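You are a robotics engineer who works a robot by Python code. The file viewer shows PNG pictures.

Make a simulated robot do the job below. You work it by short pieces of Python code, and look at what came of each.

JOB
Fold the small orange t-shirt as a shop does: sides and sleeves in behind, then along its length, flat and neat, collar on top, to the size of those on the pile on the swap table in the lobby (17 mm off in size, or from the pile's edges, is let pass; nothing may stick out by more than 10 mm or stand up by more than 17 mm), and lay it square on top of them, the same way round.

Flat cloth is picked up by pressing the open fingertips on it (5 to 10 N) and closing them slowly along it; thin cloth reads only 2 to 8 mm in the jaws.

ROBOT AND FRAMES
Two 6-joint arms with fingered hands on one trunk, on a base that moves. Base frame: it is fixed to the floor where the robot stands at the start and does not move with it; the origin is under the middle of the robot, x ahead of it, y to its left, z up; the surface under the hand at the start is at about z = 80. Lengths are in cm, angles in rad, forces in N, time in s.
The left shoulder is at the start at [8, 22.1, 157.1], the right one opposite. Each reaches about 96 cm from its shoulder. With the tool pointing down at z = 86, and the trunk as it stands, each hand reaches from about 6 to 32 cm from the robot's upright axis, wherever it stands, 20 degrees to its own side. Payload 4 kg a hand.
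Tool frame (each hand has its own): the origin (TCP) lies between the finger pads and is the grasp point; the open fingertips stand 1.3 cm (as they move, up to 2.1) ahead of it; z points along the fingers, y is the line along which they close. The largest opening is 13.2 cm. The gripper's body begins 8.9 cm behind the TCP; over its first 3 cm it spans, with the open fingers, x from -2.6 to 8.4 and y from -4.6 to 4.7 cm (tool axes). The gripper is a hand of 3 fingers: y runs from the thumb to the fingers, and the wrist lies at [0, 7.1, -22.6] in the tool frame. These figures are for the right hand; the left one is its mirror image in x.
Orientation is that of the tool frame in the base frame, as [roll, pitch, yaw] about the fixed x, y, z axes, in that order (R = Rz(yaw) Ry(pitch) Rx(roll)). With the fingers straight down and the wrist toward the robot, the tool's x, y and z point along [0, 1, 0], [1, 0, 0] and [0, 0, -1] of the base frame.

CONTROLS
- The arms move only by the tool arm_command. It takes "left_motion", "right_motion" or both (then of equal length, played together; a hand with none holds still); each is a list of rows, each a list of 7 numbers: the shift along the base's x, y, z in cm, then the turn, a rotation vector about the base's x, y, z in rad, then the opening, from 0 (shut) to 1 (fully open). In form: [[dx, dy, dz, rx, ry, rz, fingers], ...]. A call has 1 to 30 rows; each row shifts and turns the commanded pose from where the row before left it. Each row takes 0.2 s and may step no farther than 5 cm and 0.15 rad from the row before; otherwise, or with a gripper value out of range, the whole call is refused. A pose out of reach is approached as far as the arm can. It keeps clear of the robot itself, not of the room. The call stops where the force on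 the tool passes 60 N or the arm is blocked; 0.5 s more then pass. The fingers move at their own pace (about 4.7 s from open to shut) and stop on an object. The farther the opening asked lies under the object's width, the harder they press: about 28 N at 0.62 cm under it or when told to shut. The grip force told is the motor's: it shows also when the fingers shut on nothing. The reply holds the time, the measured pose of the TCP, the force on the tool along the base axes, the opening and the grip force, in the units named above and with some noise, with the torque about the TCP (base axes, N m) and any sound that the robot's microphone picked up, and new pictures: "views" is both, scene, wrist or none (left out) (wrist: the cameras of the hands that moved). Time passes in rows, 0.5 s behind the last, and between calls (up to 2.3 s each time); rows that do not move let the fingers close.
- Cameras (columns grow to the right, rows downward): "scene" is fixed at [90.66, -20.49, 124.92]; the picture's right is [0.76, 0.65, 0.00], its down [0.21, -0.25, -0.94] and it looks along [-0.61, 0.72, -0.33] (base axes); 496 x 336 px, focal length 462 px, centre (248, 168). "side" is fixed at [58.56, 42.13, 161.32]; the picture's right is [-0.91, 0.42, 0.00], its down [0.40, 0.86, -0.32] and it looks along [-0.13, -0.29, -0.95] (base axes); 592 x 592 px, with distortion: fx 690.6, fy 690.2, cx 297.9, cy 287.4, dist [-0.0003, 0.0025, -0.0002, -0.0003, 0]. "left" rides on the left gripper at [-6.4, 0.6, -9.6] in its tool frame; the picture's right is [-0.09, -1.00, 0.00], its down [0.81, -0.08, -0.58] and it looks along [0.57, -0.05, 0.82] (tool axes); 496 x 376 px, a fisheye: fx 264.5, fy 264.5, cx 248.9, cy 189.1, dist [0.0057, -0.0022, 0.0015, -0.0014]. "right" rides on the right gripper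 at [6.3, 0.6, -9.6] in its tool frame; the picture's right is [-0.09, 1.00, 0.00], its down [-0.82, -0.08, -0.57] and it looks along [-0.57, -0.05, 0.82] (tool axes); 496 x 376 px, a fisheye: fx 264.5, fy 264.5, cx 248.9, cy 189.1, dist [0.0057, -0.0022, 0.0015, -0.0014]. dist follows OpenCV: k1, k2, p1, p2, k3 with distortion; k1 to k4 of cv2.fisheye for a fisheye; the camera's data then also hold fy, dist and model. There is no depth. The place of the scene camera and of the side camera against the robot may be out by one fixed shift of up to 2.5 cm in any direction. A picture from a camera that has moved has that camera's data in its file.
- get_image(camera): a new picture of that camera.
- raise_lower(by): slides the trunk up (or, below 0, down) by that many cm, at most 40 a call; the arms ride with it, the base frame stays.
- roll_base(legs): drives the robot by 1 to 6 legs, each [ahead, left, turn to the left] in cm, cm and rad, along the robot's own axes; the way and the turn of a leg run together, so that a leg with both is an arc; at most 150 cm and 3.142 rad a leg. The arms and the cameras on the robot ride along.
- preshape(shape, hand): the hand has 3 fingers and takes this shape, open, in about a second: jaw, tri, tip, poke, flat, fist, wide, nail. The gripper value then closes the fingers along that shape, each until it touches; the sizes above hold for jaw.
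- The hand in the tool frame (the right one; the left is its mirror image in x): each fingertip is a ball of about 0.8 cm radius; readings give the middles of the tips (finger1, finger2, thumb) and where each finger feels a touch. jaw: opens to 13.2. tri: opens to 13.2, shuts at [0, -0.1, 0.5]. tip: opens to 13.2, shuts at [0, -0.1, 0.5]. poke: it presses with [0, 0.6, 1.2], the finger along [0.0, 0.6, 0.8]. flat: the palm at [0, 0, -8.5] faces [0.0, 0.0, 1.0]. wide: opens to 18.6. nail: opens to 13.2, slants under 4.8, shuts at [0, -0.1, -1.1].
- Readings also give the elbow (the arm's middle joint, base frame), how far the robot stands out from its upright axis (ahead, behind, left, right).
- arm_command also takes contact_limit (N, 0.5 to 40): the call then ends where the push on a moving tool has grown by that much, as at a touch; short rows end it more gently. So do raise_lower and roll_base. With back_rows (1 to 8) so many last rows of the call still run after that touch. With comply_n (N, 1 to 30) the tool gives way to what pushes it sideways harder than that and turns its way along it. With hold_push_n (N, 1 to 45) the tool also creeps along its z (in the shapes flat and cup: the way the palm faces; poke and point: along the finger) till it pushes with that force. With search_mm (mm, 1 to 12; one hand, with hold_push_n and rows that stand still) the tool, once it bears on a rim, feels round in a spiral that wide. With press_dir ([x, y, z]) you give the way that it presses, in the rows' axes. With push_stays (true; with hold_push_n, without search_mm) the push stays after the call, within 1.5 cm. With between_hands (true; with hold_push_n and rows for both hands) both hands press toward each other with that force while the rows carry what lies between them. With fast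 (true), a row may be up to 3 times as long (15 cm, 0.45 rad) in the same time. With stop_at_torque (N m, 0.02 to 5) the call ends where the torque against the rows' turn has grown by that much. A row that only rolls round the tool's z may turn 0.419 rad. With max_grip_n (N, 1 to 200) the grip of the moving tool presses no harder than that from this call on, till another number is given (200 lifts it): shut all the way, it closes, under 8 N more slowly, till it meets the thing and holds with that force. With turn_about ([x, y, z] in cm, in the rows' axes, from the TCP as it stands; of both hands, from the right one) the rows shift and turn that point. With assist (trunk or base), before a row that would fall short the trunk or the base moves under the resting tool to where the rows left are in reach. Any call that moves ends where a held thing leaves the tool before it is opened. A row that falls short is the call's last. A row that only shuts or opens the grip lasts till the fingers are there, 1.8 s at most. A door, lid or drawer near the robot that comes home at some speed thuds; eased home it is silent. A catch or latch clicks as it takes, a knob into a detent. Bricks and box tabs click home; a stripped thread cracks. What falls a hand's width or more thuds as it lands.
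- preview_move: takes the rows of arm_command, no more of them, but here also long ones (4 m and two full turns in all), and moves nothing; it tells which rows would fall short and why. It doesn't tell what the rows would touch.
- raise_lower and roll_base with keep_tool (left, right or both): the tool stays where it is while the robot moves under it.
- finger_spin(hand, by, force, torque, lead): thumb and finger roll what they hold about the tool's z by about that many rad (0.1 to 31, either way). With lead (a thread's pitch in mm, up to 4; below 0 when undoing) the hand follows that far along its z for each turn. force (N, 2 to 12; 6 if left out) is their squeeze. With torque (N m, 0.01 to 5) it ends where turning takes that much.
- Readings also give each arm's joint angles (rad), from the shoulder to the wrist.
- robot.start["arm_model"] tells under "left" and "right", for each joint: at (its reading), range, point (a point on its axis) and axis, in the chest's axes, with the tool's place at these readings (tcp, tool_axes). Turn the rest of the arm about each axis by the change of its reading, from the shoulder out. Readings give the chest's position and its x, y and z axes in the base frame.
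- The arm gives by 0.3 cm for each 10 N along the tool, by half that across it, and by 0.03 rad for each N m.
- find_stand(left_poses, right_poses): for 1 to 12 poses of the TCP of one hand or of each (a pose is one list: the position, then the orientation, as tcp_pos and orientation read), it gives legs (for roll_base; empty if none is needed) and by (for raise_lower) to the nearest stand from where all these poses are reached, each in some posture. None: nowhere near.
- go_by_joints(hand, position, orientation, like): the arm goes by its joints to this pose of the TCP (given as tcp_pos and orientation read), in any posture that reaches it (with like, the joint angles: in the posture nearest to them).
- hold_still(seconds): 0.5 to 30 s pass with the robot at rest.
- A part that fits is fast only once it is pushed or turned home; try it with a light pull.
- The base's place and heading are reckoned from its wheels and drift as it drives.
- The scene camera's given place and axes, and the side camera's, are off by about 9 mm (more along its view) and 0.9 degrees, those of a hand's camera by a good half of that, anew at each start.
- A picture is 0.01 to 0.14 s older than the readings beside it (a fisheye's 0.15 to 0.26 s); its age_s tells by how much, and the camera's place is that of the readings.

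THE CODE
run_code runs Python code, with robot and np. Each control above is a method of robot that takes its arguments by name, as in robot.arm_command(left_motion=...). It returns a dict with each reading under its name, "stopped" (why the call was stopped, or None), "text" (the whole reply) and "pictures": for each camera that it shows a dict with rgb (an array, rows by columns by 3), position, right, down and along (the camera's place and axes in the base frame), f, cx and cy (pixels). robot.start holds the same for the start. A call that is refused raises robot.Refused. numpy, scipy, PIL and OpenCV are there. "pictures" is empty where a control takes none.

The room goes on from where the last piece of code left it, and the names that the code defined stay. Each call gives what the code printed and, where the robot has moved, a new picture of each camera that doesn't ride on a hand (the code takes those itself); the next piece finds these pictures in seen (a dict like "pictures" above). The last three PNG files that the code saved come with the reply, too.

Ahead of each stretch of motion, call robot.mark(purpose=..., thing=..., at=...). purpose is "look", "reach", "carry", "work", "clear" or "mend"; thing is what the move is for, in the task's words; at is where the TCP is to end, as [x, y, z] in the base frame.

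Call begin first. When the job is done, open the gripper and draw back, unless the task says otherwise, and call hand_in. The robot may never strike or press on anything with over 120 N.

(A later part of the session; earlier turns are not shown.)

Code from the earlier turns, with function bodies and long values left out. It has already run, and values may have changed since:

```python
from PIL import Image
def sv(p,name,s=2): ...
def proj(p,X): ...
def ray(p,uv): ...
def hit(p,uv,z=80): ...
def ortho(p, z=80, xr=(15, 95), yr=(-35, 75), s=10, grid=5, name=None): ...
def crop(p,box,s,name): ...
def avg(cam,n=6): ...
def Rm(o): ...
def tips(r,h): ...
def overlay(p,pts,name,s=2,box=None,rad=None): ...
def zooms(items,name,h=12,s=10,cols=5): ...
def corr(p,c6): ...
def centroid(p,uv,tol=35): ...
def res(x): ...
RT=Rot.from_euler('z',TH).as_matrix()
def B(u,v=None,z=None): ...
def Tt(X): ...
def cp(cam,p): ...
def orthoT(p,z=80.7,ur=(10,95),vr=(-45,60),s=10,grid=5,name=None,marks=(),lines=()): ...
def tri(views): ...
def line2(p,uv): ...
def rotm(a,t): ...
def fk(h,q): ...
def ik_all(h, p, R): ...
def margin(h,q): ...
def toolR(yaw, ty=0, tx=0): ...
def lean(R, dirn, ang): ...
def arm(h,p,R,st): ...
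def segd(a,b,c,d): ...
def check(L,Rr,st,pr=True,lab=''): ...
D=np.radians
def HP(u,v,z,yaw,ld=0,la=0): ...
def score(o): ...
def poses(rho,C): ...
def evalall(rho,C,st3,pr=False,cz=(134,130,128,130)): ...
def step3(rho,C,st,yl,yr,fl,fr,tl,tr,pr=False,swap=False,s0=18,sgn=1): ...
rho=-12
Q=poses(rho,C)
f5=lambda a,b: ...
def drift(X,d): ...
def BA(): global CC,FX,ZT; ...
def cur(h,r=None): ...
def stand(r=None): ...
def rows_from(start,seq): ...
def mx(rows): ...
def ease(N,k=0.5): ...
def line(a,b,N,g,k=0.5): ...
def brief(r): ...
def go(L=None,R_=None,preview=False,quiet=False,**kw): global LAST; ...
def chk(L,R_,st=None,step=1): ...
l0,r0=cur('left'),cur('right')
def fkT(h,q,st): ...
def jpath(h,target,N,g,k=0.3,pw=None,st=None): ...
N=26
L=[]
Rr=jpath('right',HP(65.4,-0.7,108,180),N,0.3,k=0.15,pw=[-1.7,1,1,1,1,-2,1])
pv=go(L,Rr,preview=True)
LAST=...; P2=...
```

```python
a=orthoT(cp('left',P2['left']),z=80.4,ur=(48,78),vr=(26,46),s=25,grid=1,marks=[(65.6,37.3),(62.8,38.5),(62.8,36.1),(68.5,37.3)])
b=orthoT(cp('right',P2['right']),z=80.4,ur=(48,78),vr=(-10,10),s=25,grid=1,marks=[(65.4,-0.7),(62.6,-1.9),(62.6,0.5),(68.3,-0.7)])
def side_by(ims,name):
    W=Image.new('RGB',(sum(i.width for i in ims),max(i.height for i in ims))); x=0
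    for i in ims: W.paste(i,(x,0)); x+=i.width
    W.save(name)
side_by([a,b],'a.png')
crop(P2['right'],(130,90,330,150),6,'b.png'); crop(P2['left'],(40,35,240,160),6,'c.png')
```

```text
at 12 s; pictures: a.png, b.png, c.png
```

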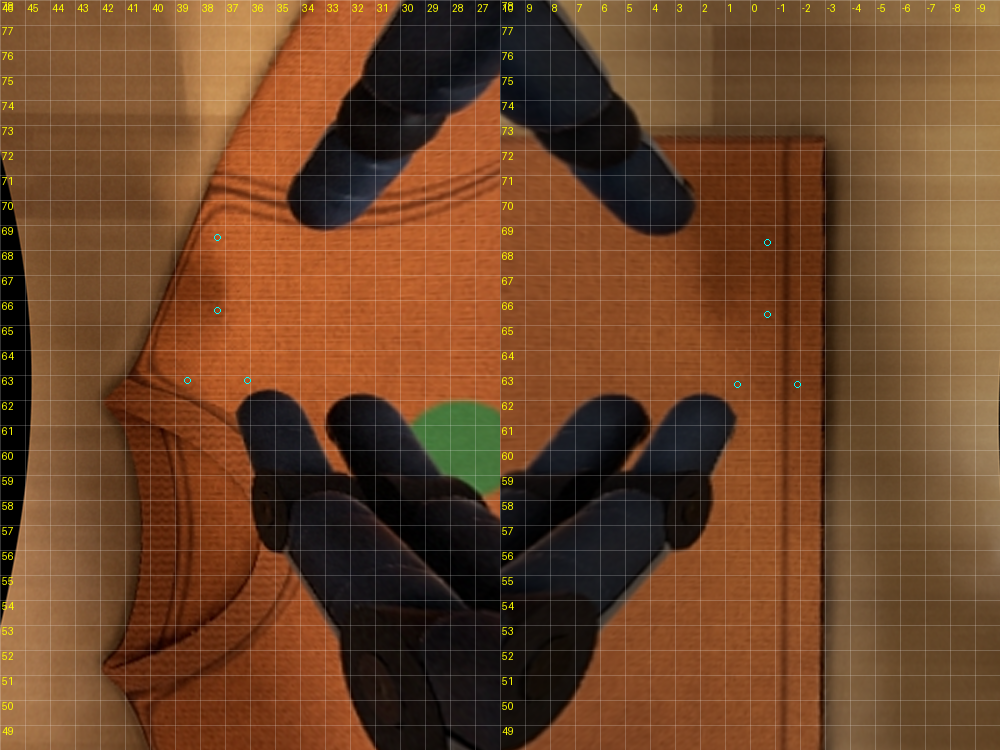

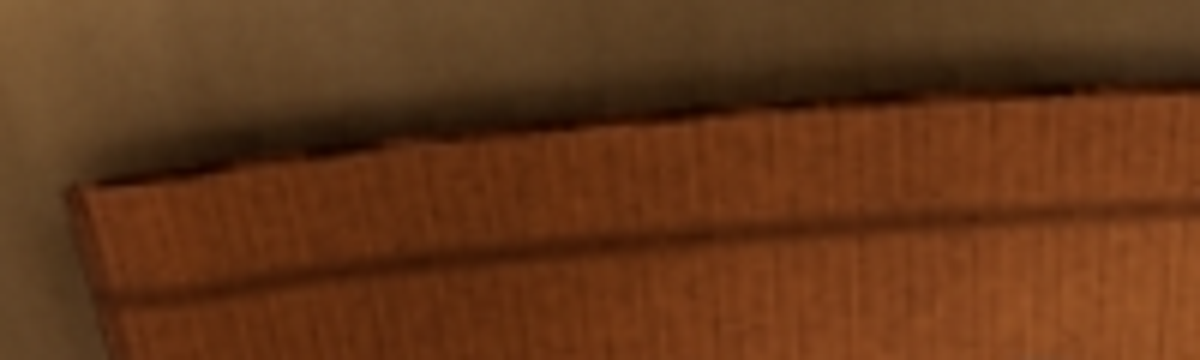

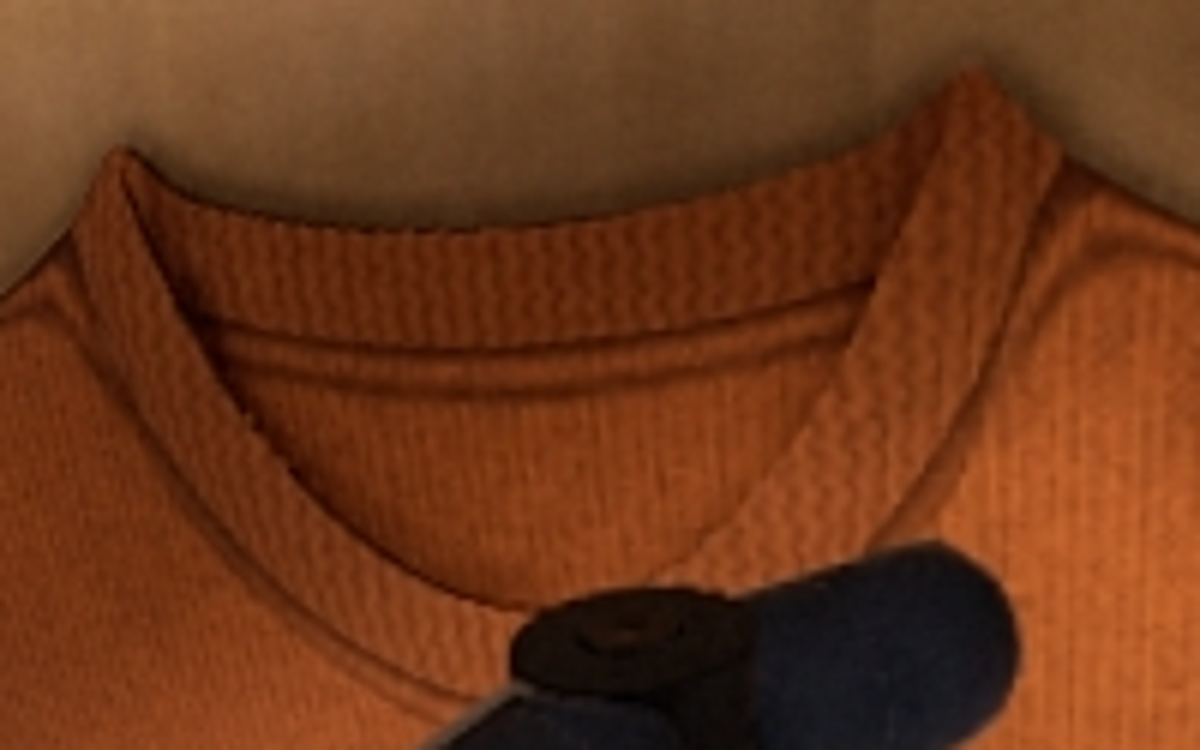

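```python
def still(h,n,g):
    c=cur(h); gs=g if np.ndim(g) else [g]*n; return [(c[0],c[1],x) for x in gs]
L=line(cur('left'),HP(65.6,37.3,82.2,178),5,0.3); Rr=line(cur('right'),HP(65.3,-0.7,82.2,180),5,0.3)
go(L,Rr)
go(still('left',6,0.3),still('right',6,0.3),hold_push_n=7)
print(LAST['text'])
```

```text
t=13.4 stopped=None
 left: [65.59 37.3  82.15] yaw 178 z [ 0.  0. -1.] F [-0.6 -0.7  0.2] gap 3.99 grip 0.1 tips [[-1.2, 2.85, 0.46], [1.17, 2.81, 0.54], [-0.02, -2.95, 0.41]]
 right: [65.24 -0.75 82.03] yaw 180 z [-0.  0. -1.] F [-0.2  0.3 -0.1] gap 3.93 grip 0.0 tips [[1.19, 2.8, 0.43], [-1.25, 2.76, 0.55], [-0.02, -2.9, 0.38]]
 chest z 136.07
 left joints allow a turn about the tool's z of: [1.571, -0.175]
 right joints allow a turn about the tool's z of: [3.142, -0.175]
t=15.2 stopped=None
 left: [65.6  37.26 81.59] yaw 178 z [ 0.  0. -1.] F [-1.7 -1.1  7.3] gap 3.91 grip 0.0 tips [[-1.2, 2.85, 0.46], [1.17, 2.81, 0.54], [-0.02, -2.95, 0.41]]
 right: [65.29 -0.74 81.5 ] yaw 180 z [-0.    0.01 -1.  ] F [-1.6 -0.6  7.3] gap 3.97 grip 0.0 tips [[1.19, 2.8, 0.43], [-1.25, 2.76, 0.55], [-0.02, -2.9, 0.38]]
 chest z 136.08
 left_mean force: [-0.76, -1.25, 4.46]
 right_mean force: [-0.76, -0.3, 4.85]
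 left joints allow a turn about the tool's z of: [1.571, -0.175]
 right joints allow a turn about the tool's z of: [2.269, -0.175]
time: 15.2
left_tcp_pos: [47.61, 58.52, 81.59]
left_orientation: [-3.138, 0.004, -1.23]
left_ft_force: [-1.2, -1.6, 7.3]
left_mean force: [-0.76, -1.25, 4.46]
left_wrist_torque: [0.12, -0.12, 0.02]
left_finger_gap: 3.91
left_grip_force: 0.0
left_shape: jaw
left_fingertips: [[-1.2, 2.85, 0.46], [1.17, 2.81, 0.54], [-0.02, -2.95, 0.41]]
left_joint angles: [0.133, 0.483, 0.0, 1.185, 0.222, -0.998, 2.789]
left_elbow: [13.1, 35.6, 104.7]
right_tcp_pos: [61.11, 23.0, 81.5]
right_orientation: [3.14, 0.005, -1.201]
right_ft_force: [-1.3, -1.2, 7.3]
right_mean force: [-0.76, -0.3, 4.85]
right_wrist_torque: [-0.03, 0.02, 0.0]
right_finger_gap: 3.97
right_grip_force: 0.0
right_shape: jaw
right_fingertips: [[1.19, 2.8, 0.43], [-1.25, 2.76, 0.55], [-0.02, -2.9, 0.38]]
right_joint angles: [-0.269, 0.367, 0.0, 1.365, -0.283, -1.089, -2.691]
right_elbow: [29.8, -3.7, 102.4]
left joints allow a turn about the tool's z of: [1.571, -0.175]
right joints allow a turn about the tool's z of: [2.269, -0.175]
trunk travel left (down, up): [-61.3, 22.7]
robot x, y, heading: [-0.24, -0.21, 0.506]
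stands out: [77.0, 29.0, 37.0, 31.0]
chest position: [0.15, 0.1, 136.08]
chest axes: [[0.8763, 0.4818, -0.0012], [-0.4818, 0.8763, -0.0002], [0.001, 0.0008, 1.0]]
at 15 s; pictures: scene, side
```

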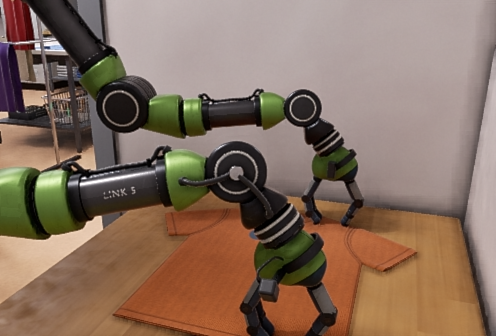

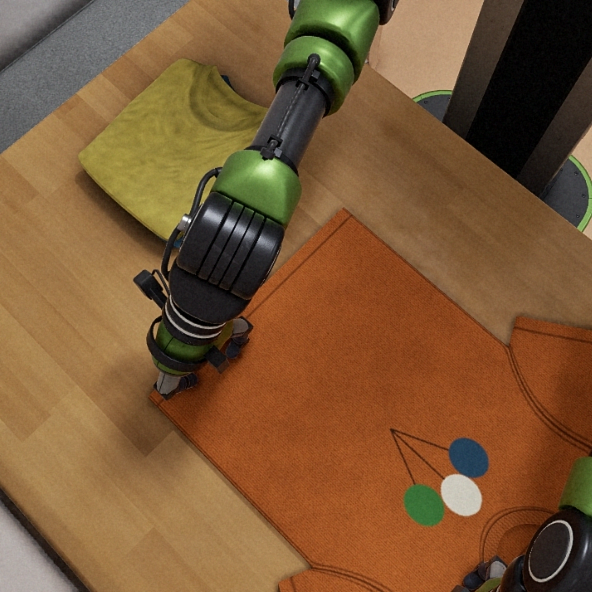

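```python
gs=list(np.linspace(0.3,0,12)[1:])+[0,0,0]
go(still('left',0,gs),still('right',0,gs),hold_push_n=7)
def hv(name='a.png',box=(0,0,496,376),s=2,cams=('left','right')):
    global PH
    PH={c:avg(c,3) for c in cams}
    side_by([crop(PH[c],box,s,'tmp.jpg') for c in cams],name)
hv(box=(110,60,390,300),s=2)
```

```text
t=21.5 stopped=None
 left: [65.56 37.28 81.28] yaw 178 z [ 0.  0. -1.] F [-2.6 -0.5  7.3] gap 1.03 grip 28.2 tips [[-1.23, 0.58, 0.29], [1.2, 0.66, 0.2], [0.02, -0.59, 0.03]]
 right: [65.27 -0.71 81.24] yaw 180 z [-0.    0.01 -1.  ] F [-1.4  1.   7. ] gap 0.97 grip 27.6 tips [[1.22, 0.76, 0.31], [-1.25, 0.74, 0.25], [-0.03, -0.61, 0.02]]
 chest z 136.07
 left_mean force: [-0.97, -1.02, 6.49]
 right_mean force: [-0.56, 0.38, 6.61]
 left joints allow a turn about the tool's z of: [1.571, -0.175]
 right joints allow a turn about the tool's z of: [2.269, -0.175]
at 21 s; pictures: scene, side, a.png
```

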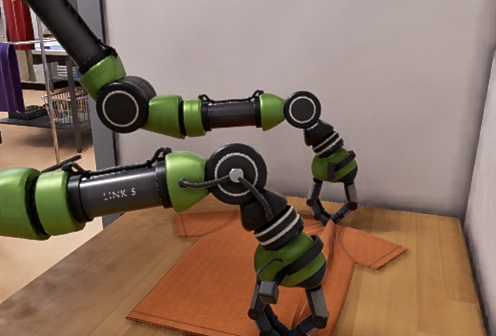

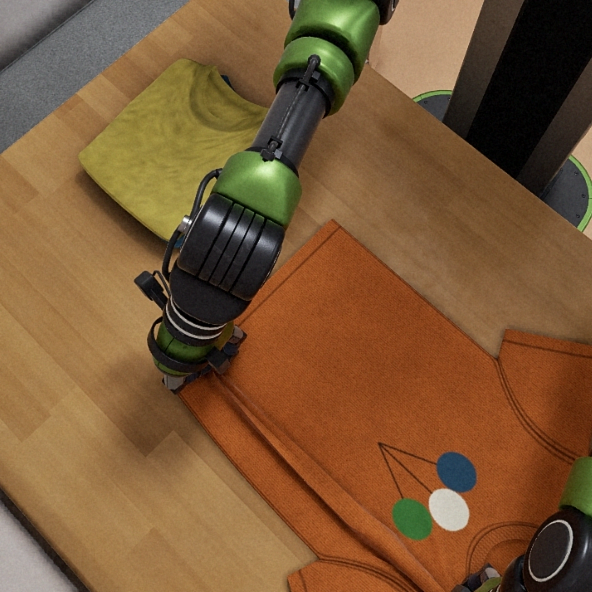

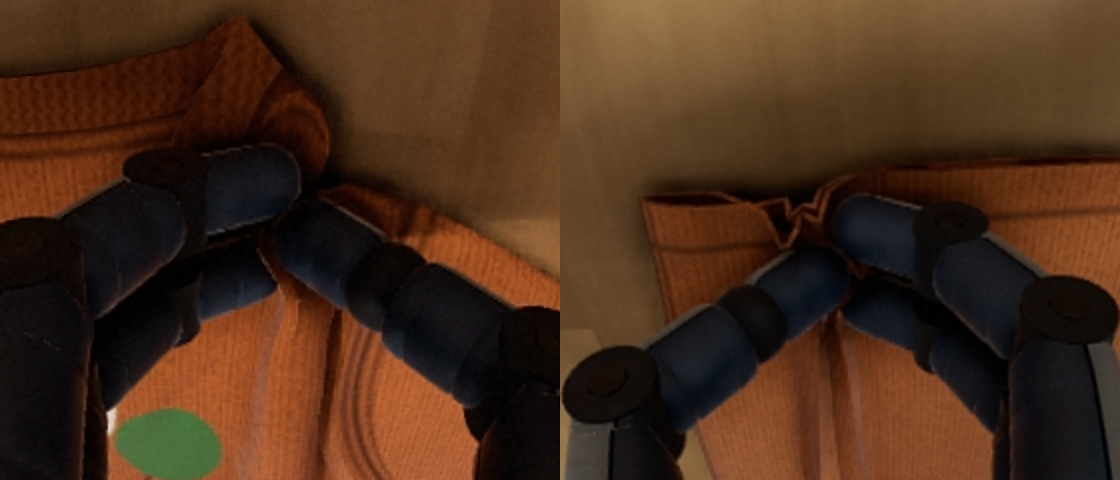

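```python
robot.mark(purpose='work',thing='orange t-shirt: lift by the fold line so that side and sleeve fall behind',at=list(B(76,27.4,119)))
def pair(mid,ang,z,half,yl=178,yr=180,la=0,g=0):
    # both hands on a line through mid; ang = turn of the line from +v; la = lean of the fingers toward the far side
    c=np.array([-np.sin(D(ang)),np.cos(D(ang))]); a=np.array(mid)+half*c; b=np.array(mid)-half*c
    return HP(a[0],a[1],z,yl+ang,ang,la)+(g,),HP(b[0],b[1],z,yr+ang,ang,la)+(g,)
m0=(cur('left')[0][:2]+cur('right')[0][:2])/2; half=np.linalg.norm(cur('left')[0][:2]-cur('right')[0][:2])/2; print(m0,half)
mtop=(Q(17.65,26,0,0)[0][:2]+Q(-20.35,26,0,0)[0][:2])/2; print(mtop)
def liftpose(t):
    w=t*t*(3-2*t); return pair(m0+(mtop-m0)*w,-0.4+(rho+0.4)*w,81.3+(119-81.3)*t,half+0.15*min(1,4*t))
S=[liftpose(0.4*t) for t in ease(12,0.8)]; L=[s[0] for s in S]; Rr=[s[1] for s in S]
chk(L,Rr); go(L,Rr); hv()
```

```text
[65.41707896 18.28693607] 18.99657995534986
[72.15115684  8.77379678]
marg [0.16 0.22] ext [ -7.9 -11.3] arms/wall/tab [26.3  5.3  9.7]
t=24.6 stopped=None
 left: [69.36 33.99 95.99] yaw 174 z [ 0. -0. -1.] F [-1.4 -0.8 -1.3] gap 0.94 grip 28.2 tips [[-1.22, 0.62, 0.32], [1.18, 0.71, 0.26], [0.02, -0.59, 0.03]]
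 right: [66.29 -4.12 95.99] yaw 176 z [-0. -0. -1.] F [ 0.   0.9 -0.4] gap 0.9 grip 27.9 tips [[1.22, 0.76, 0.31], [-1.25, 0.74, 0.25], [-0.03, -0.61, 0.02]]
 chest z 136.07
 left joints allow a turn about the tool's z of: [1.92, 0.0]
 right joints allow a turn about the tool's z of: [1.222, -0.175]
at 25 s; pictures: scene, side, a.png
```

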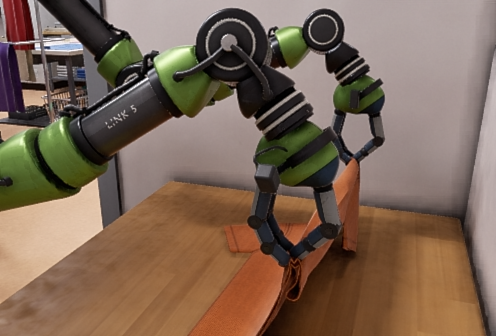

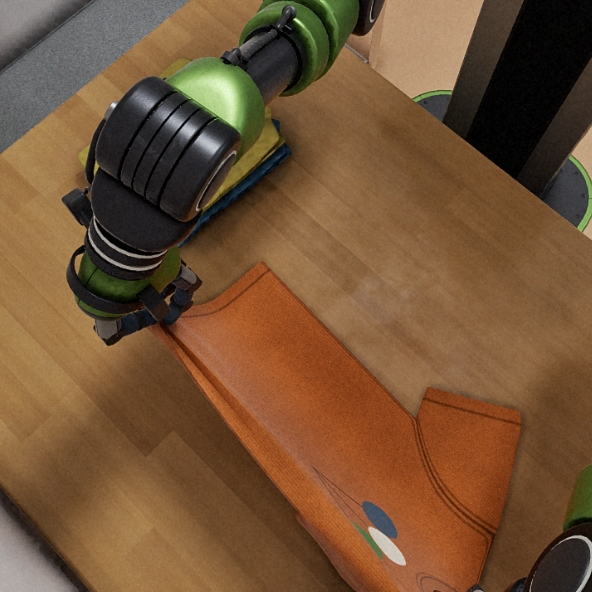

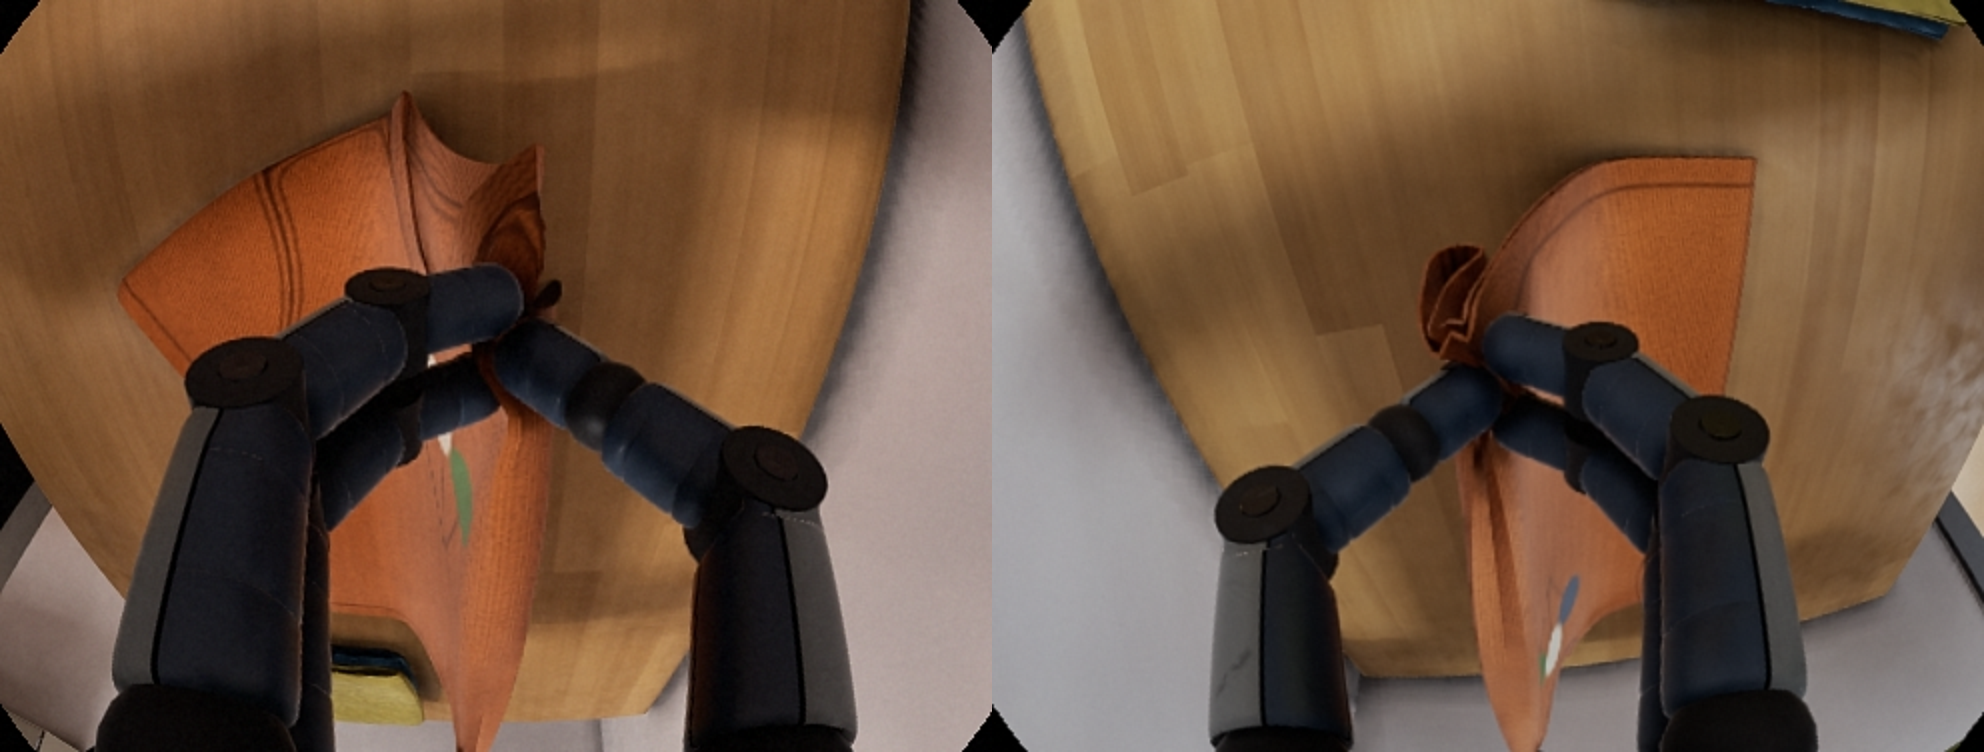

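```python
S=[liftpose(0.4+0.53*t) for t in ease(14,0.8)]; L=[s[0] for s in S]; Rr=[s[1] for s in S]
chk(L,Rr); pv=go(L,Rr,preview=True)
if 'every row' in pv['text']:
    go(L,Rr); hv()
```

```text
marg [0.13 0.12] ext [ -7.6 -18. ] arms/wall/tab [26.6  8.7 17.7]
{'left_motion': (np.float64(2.34), np.float64(0.015)), 'right_motion': (np.float64(2.18), np.float64(0.015))}
every row is in reach
left fingertips at the last pose, as now bent (base frame): [[60.0, 54.5, 116.1], [60.2, 52.1, 116.1], [61.4, 53.5, 116.4]]
right fingertips at the last pose, as now bent (base frame): [[66.6, 14.2, 116.1], [66.2, 16.6, 116.1], [67.7, 15.6, 116.4]]
t=28.6 stopped=None
 left: [ 75.99  27.66 116.38] yaw 166 z [-0.  0. -1.] F [-1.3 -1.3 -1.4] gap 0.94 grip 28.0 tips [[-1.22, 0.62, 0.32], [1.18, 0.71, 0.26], [0.02, -0.59, 0.03]]
 right: [ 68.17  -9.89 116.32] yaw 168 z [-0.  0. -1.] F [ 0.1  0.8 -0.9] gap 0.9 grip 27.8 tips [[1.22, 0.76, 0.31], [-1.25, 0.74, 0.25], [-0.03, -0.61, 0.02]]
 chest z 136.07
 left joints allow a turn about the tool's z of: [1.222, -0.175]
 right joints allow a turn about the tool's z of: [0.524, -0.175]
at 29 s; pictures: scene, side, a.png
```

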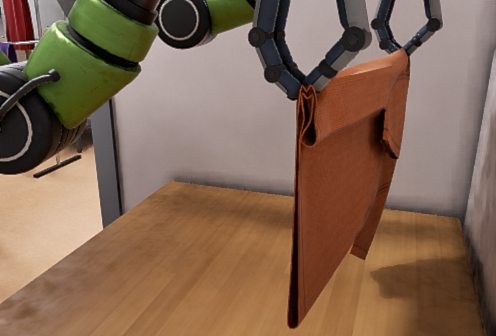

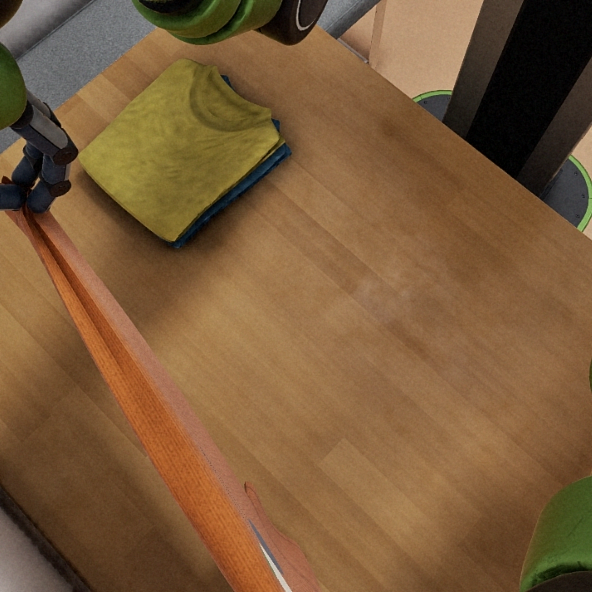

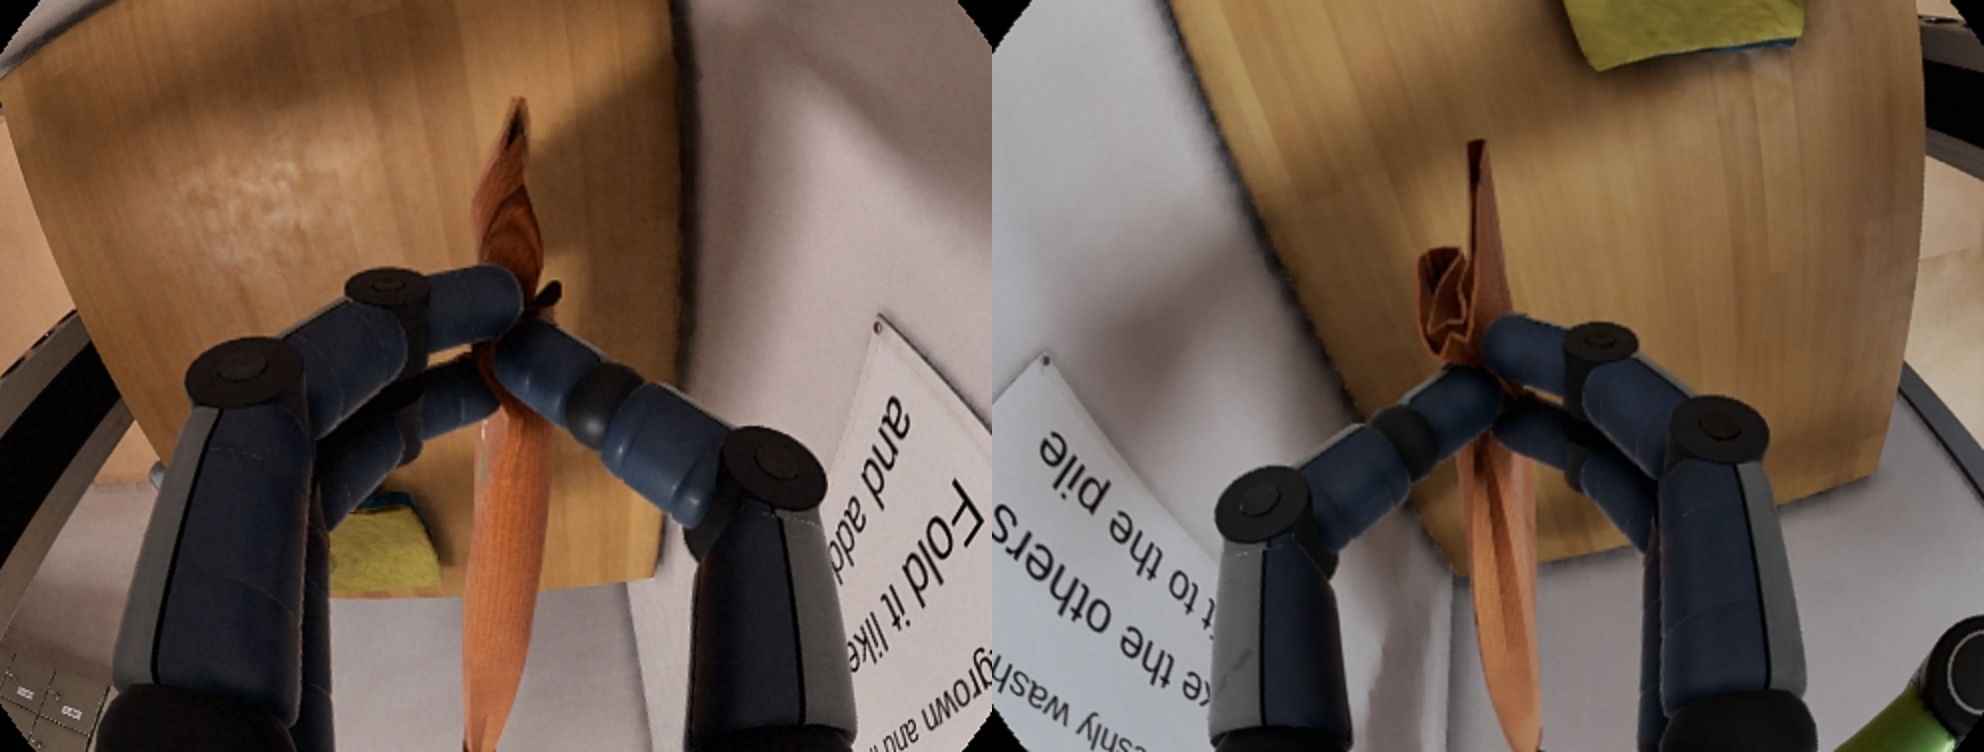

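```python
def hitplane(p,uv,P_,n):
    o=Tt(p['position']); d=Tt(ray(p,uv)); return o+d*((np.array(P_)-o)@n)/(d@n)
pc=cp('scene',avg('scene',3)); n3=np.array([np.cos(D(rho)),np.sin(D(rho)),0])
crop(pc,(270,40,430,336),3,'a.png')
for nm,uv in [('sleeve tip',(364,259)),('sleeve lo',(351,252)),('hem',(293,328))]:
    print(nm,hitplane(pc,uv,cur('left')[0],n3).round(1))
print(tri([(cp('right',PH['right']),((1477-992)/2,141/2)),(pc,(293,328))])[0]@RT)
print(tri([(cp('right',PH['right']),((1440-992)/2,250/2)),(pc,(308,146))])[0]@RT)
m1=(cur('left')[0][:2]+cur('right')[0][:2])/2; n2=n3[:2]
def lay(t):
    # t: 0..1; travel toward the robot 36 cm, down to 83
    z=np.interp(t,[0,0.08,0.25,1],[116.35,113.2,108.5,83.2]); s=np.interp(t,[0,0.08,0.25,1],[0,1.5,9.5,35.5])
    return pair(m1-s*n2,rho,z,half+0.15,la=38*np.clip((t-0.3)/0.7,0,1))
S=[lay(t) for t in ease(28,0.4)]; L=[s[0] for s in S]; Rr=[s[1] for s in S]
chk(L,Rr); pv=go(L,Rr,preview=True); print(L[-1][0],Rr[-1][0])
```

```text
sleeve tip [73.6 16.5 85.2]
sleeve lo [72.   9.  90.2]
hem [ 68.  -10.   90.5]
[ 68.15277347 -11.73853346  91.90896072]
[ 68.94119816 -11.89243602 111.33318956]
marg [0.14 0.11] ext [ -8.  -20.6] arms/wall/tab [10.4  6.   8.2]
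{'left_motion': (np.float64(2.12), np.float64(0.042)), 'right_motion': (np.float64(2.12), np.float64(0.042))}
every row is in reach
left fingertips at the last pose, as now bent (base frame): [[25.3, 48.8, 82.6], [25.6, 46.4, 82.5], [26.3, 47.7, 83.5]]
right fingertips at the last pose, as now bent (base frame): [[31.8, 8.6, 82.6], [31.4, 10.9, 82.6], [32.4, 9.9, 83.6]]
[41.33792623 34.99772461 83.2       ] [33.3763306  -2.45863788 83.2       ]
at 29 s; pictures: scene, side, a.png
```

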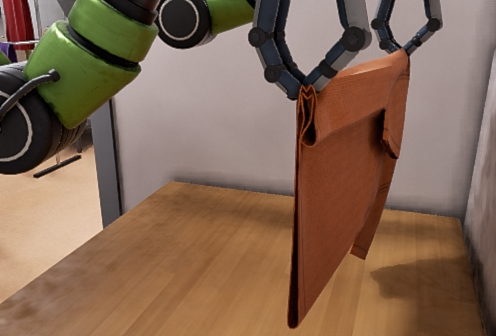

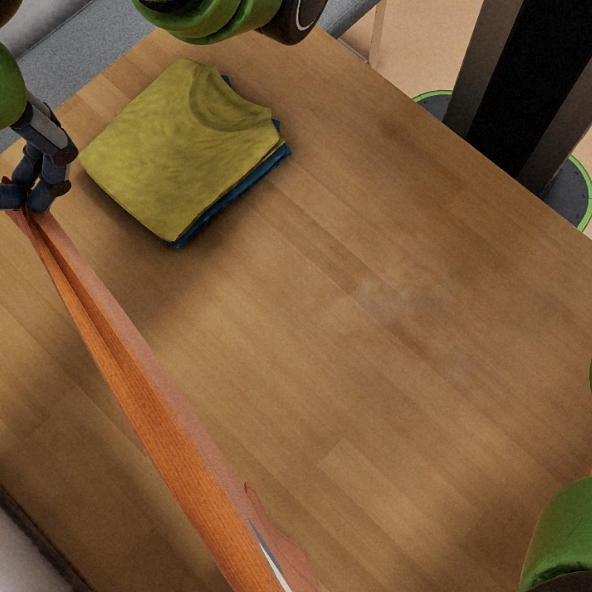

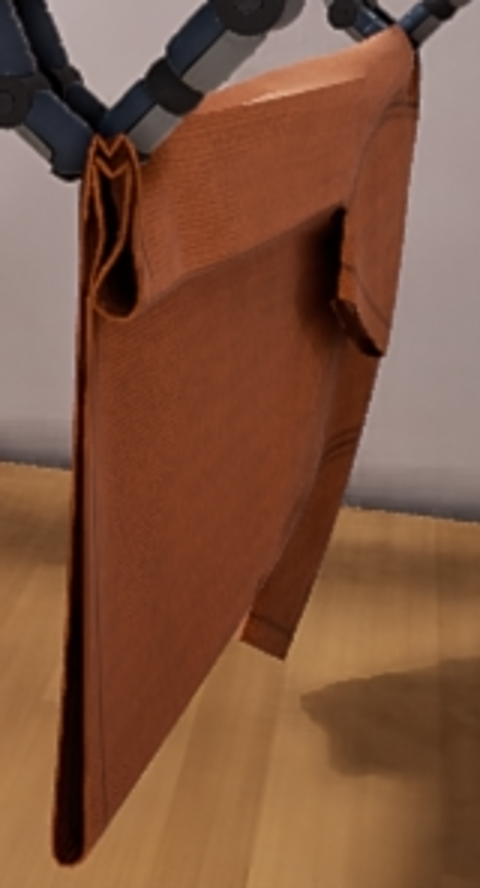

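```python
robot.mark(purpose='work',thing='orange t-shirt: lay it face down with the first side and sleeve folded in',at=list(B(41.3,35,82.9)))
SZ=np.array([(0,116.35),(0.3,113.8),(2,112.2),(6,109.5),(10,105),(35.5,82.9)]); al=np.r_[0,np.cumsum(np.linalg.norm(np.diff(SZ,axis=0),axis=1))]; al/=al[-1]
def lay(t):
    return pair(m1-np.interp(t,al,SZ[:,0])*n2,rho,np.interp(t,al,SZ[:,1]),half+0.15,la=38*np.clip((t-0.35)/0.65,0,1))
S=[lay(0.5*t) for t in ease(20,0.5)]; L=[s[0] for s in S]; Rr=[s[1] for s in S]
chk(L,Rr); go(L,Rr); hv(s=1)
```

```text
marg [0.14 0.13] ext [ -7.7 -20.2] arms/wall/tab [25.3 10.2 12.4]
t=33.7 stopped=None
 left: [59.55 31.13 99.1 ] yaw 166 z [ 0.15 -0.03 -0.99] F [-0.9 -1.5 -0.9] gap 0.94 grip 28.4 tips [[-1.19, 0.62, 0.26], [1.18, 0.71, 0.26], [0.02, -0.59, 0.03]]
 right: [51.62 -6.33 99.17] yaw 168 z [ 0.15 -0.03 -0.99] F [ 0.5  0.4 -0.1] gap 0.88 grip 28.7 tips [[1.22, 0.76, 0.31], [-1.25, 0.74, 0.25], [-0.03, -0.61, 0.02]]
 chest z 136.07
 left joints allow a turn about the tool's z of: [1.222, -0.175]
 right joints allow a turn about the tool's z of: [0.698, -0.349]
at 34 s; pictures: scene, side, a.png
```

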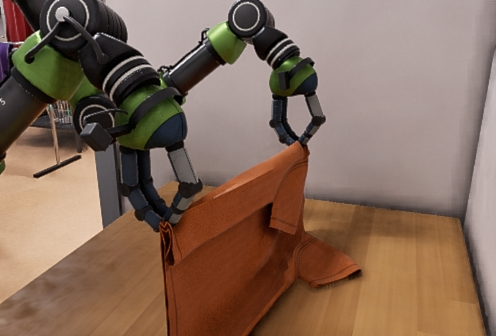

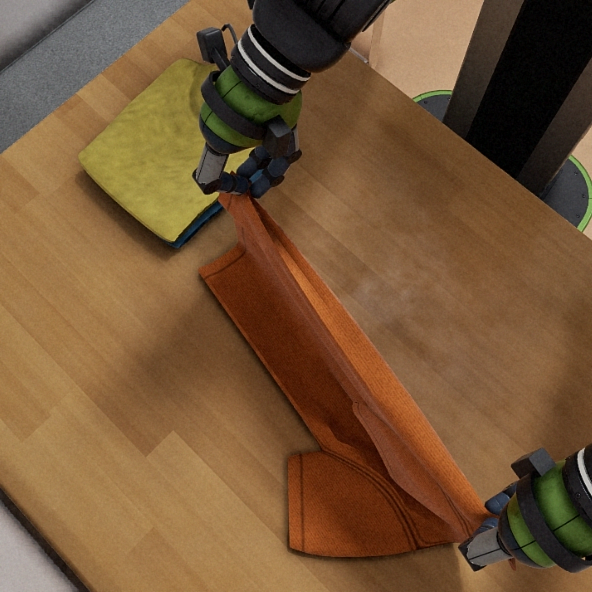

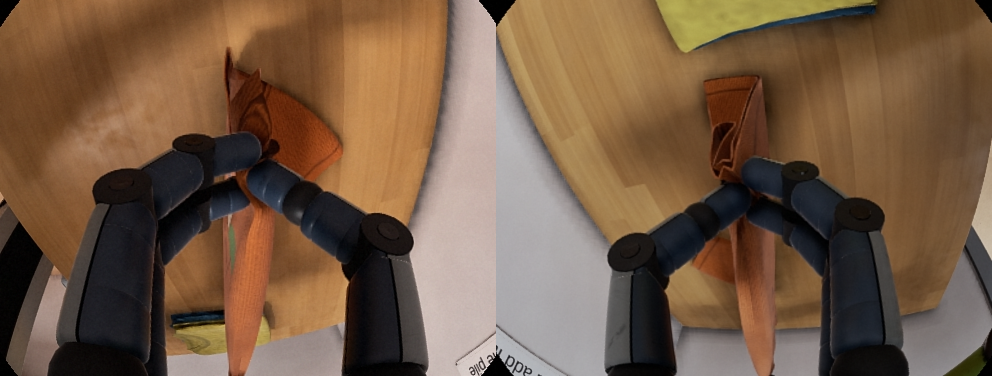

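```python
S=[lay(0.5+0.5*t) for t in ease(20,0.5)]; L=[s[0] for s in S]; Rr=[s[1] for s in S]
chk(L,Rr); go(L,Rr); hv()
PS=avg('side',3); orthoT(cp('side',PS),z=80.7,ur=(22,82),vr=(-18,48),s=15,name='b.png')
```

```text
marg [0.25 0.28] ext [-24.  -26.2] arms/wall/tab [10.7  6.   7.9]
t=39.6 stopped=None
 left: [41.35 35.04 82.85] yaw 165 z [ 0.6  -0.13 -0.79] F [-1.6 -2.3 -1.4] gap 0.92 grip 27.8 tips [[-1.19, 0.62, 0.26], [1.18, 0.71, 0.26], [0.02, -0.59, 0.03]]
 right: [33.38 -2.47 82.85] yaw 168 z [ 0.6  -0.13 -0.79] F [ 1.9 -0.3  0.2] gap 0.88 grip 27.7 tips [[1.22, 0.76, 0.31], [-1.22, 0.55, 0.28], [-0.03, -0.61, 0.02]]
 chest z 136.07
 left joints allow a turn about the tool's z of: [1.745, -0.175]
 right joints allow a turn about the tool's z of: [0.698, -1.222]
at 40 s; pictures: scene, side, a.png, b.png
```

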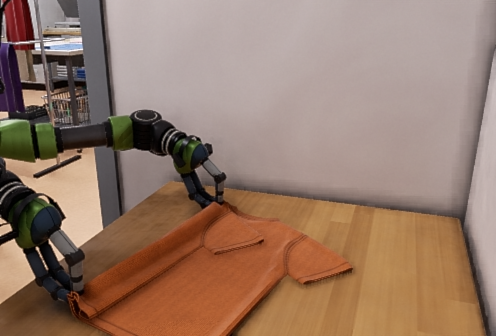

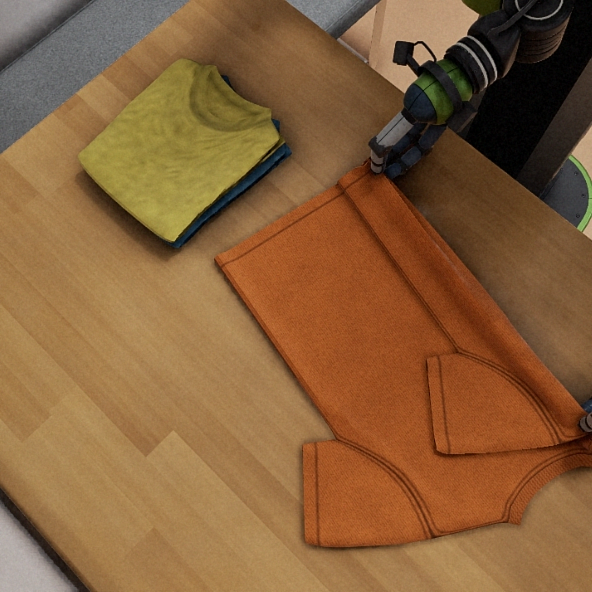

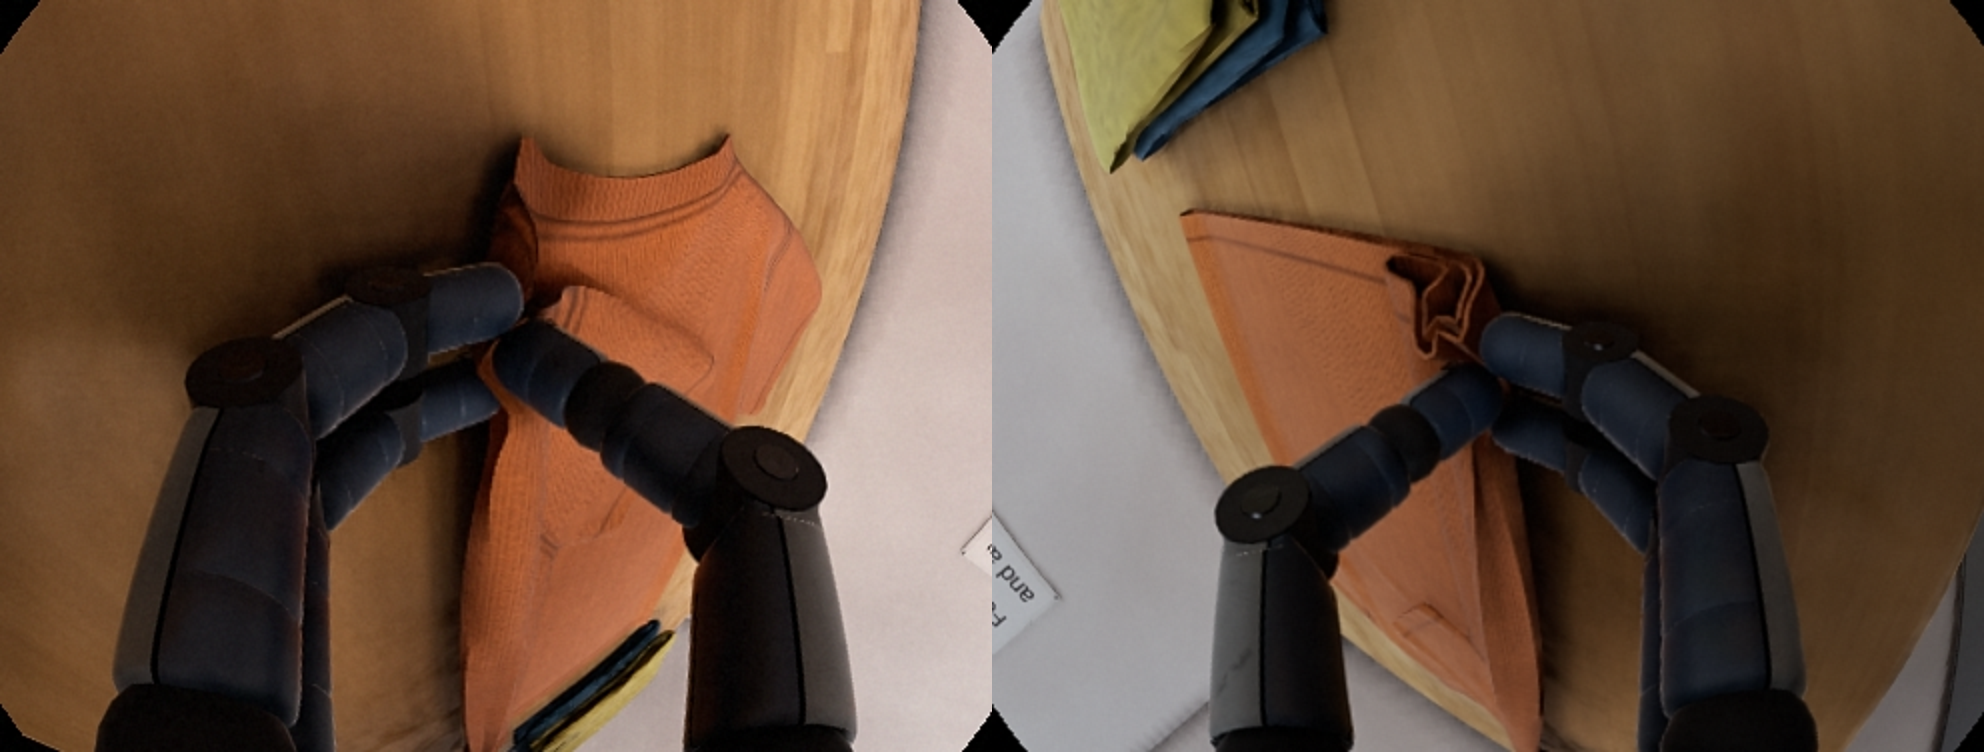

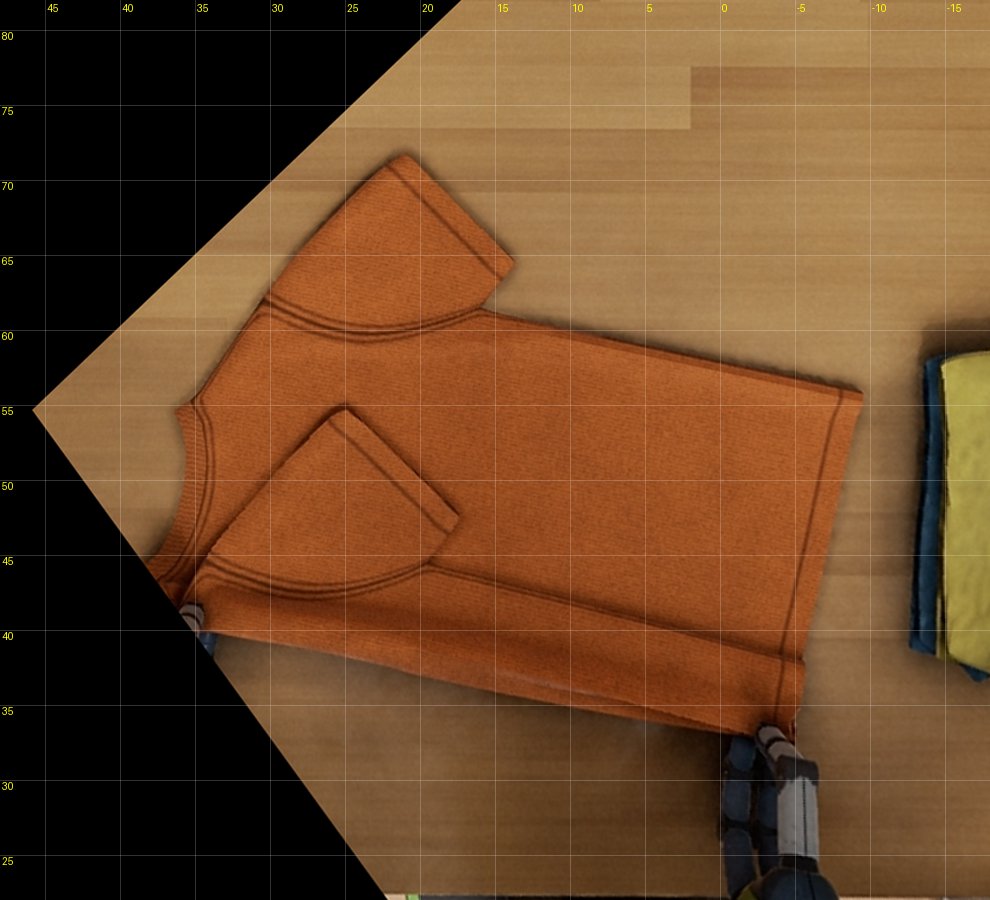

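```python
robot.mark(purpose='clear',thing='orange t-shirt, first side fold',at=list(B(40,35,91)))
def shift(c,d,g,R=None): return (c[0]+np.array(d,float),c[1] if R is None else R,g)
l0,r0=cur('left'),cur('right')
steps=[(0,0,0.2),(0.3,0,0.2),(0.7,0.05,0.2),(1.2,0.2,0.2),(1.9,0.5,0.2),(2.6,1.2,0.2),(3.1,2.5,0.2),(3.2,4.3,0.2),(2.9,6.3,0.2),(2.3,8,0.2)]
L=[shift(l0,-a*n3+[0,0,b],g) for a,b,g in steps]; Rr=[shift(r0,-a*n3+[0,0,b],g) for a,b,g in steps]
chk(L,Rr); pv=go(L,Rr,preview=True)
if 'every row' in pv['text']:
    go(L,Rr); hv()
    PS=avg('side',3); orthoT(cp('side',PS),z=80.7,ur=(22,82),vr=(-18,48),s=15,name='b.png')
```

```text
marg [0.36 0.24] ext [-25.4 -26.2] arms/wall/tab [6.6 5.3 7.9]
{'left_motion': (np.float64(2.02), np.float64(0.0)), 'right_motion': (np.float64(2.02), np.float64(0.0))}
left hand would fall short: row 6, 7, 8 (row 6: the arm would meet the robot's body; short by 0.5 cm and 0.0 rad; another posture of the arm reaches the last pose; with assist the robot looks for a place from which the rows are in reach)
left fingertips at the last pose, as now bent (base frame): [[23.1, 48.4, 90.4], [23.4, 46.1, 90.2], [24.1, 47.3, 91.2]]
right fingertips at the last pose, as now bent (base frame): [[29.6, 8.2, 90.2], [29.3, 10.6, 90.3], [30.2, 9.5, 91.3]]
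at 40 s; pictures: scene, side
```

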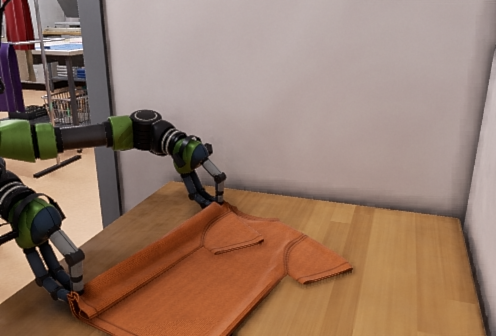

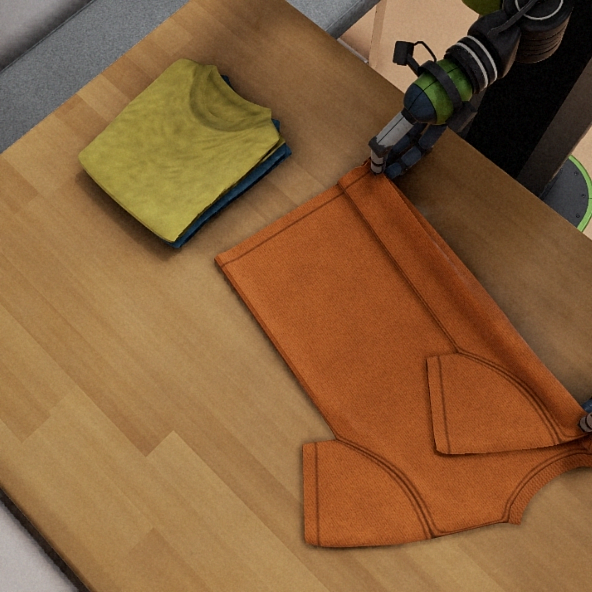

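```python
las=[38,38,38,37,35,32,28,23,17,11]
L=[shift(l0,-a*n3+[0,0,b],g,lean(toolR(D(166)),D(rho),D(la))) for (a,b,g),la in zip(steps,las)]
Rr=[shift(r0,-a*n3+[0,0,b],g,lean(toolR(D(168)),D(rho),D(la))) for (a,b,g),la in zip(steps,las)]
chk(L,Rr); pv=go(L,Rr,preview=True)
if 'every row' in pv['text']:
    go(L,Rr); hv()
    PS=avg('side',3); orthoT(cp('side',PS),z=80.7,ur=(22,82),vr=(-18,48),s=15,name='b.png')
```

```text
marg [0.3  0.19] ext [-25.4 -26.1] arms/wall/tab [9.3 5.7 7.9]
{'left_motion': (np.float64(2.02), np.float64(0.105)), 'right_motion': (np.float64(2.02), np.float64(0.105))}
every row is in reach
left fingertips at the last pose, as now bent (base frame): [[22.9, 48.4, 90.6], [23.1, 46.0, 90.4], [24.2, 47.4, 91.0]]
right fingertips at the last pose, as now bent (base frame): [[29.3, 8.2, 90.5], [29.0, 10.6, 90.5], [30.3, 9.5, 91.0]]
t=42.3 stopped=None
 left: [39.16 35.54 90.85] yaw 166 z [ 0.19 -0.04 -0.98] F [-1.6 -0.7 -1. ] gap 2.77 grip 0.0 tips [[-1.22, 2.23, 0.47], [1.27, 2.19, 0.52], [0.0, -2.29, 0.5]]
 right: [31.21 -2.   90.91] yaw 168 z [ 0.19 -0.04 -0.98] F [ 0.2 -0.2 -0.3] gap 2.67 grip 0.0 tips [[1.11, 2.03, 0.48], [-1.25, 2.24, 0.5], [0.03, -2.35, 0.4]]
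 chest z 136.07
 left joints allow a turn about the tool's z of: [0.873, -0.524]
 right joints allow a turn about the tool's z of: [0.349, -0.873]
at 42 s; pictures: scene, side, a.png, b.png
```

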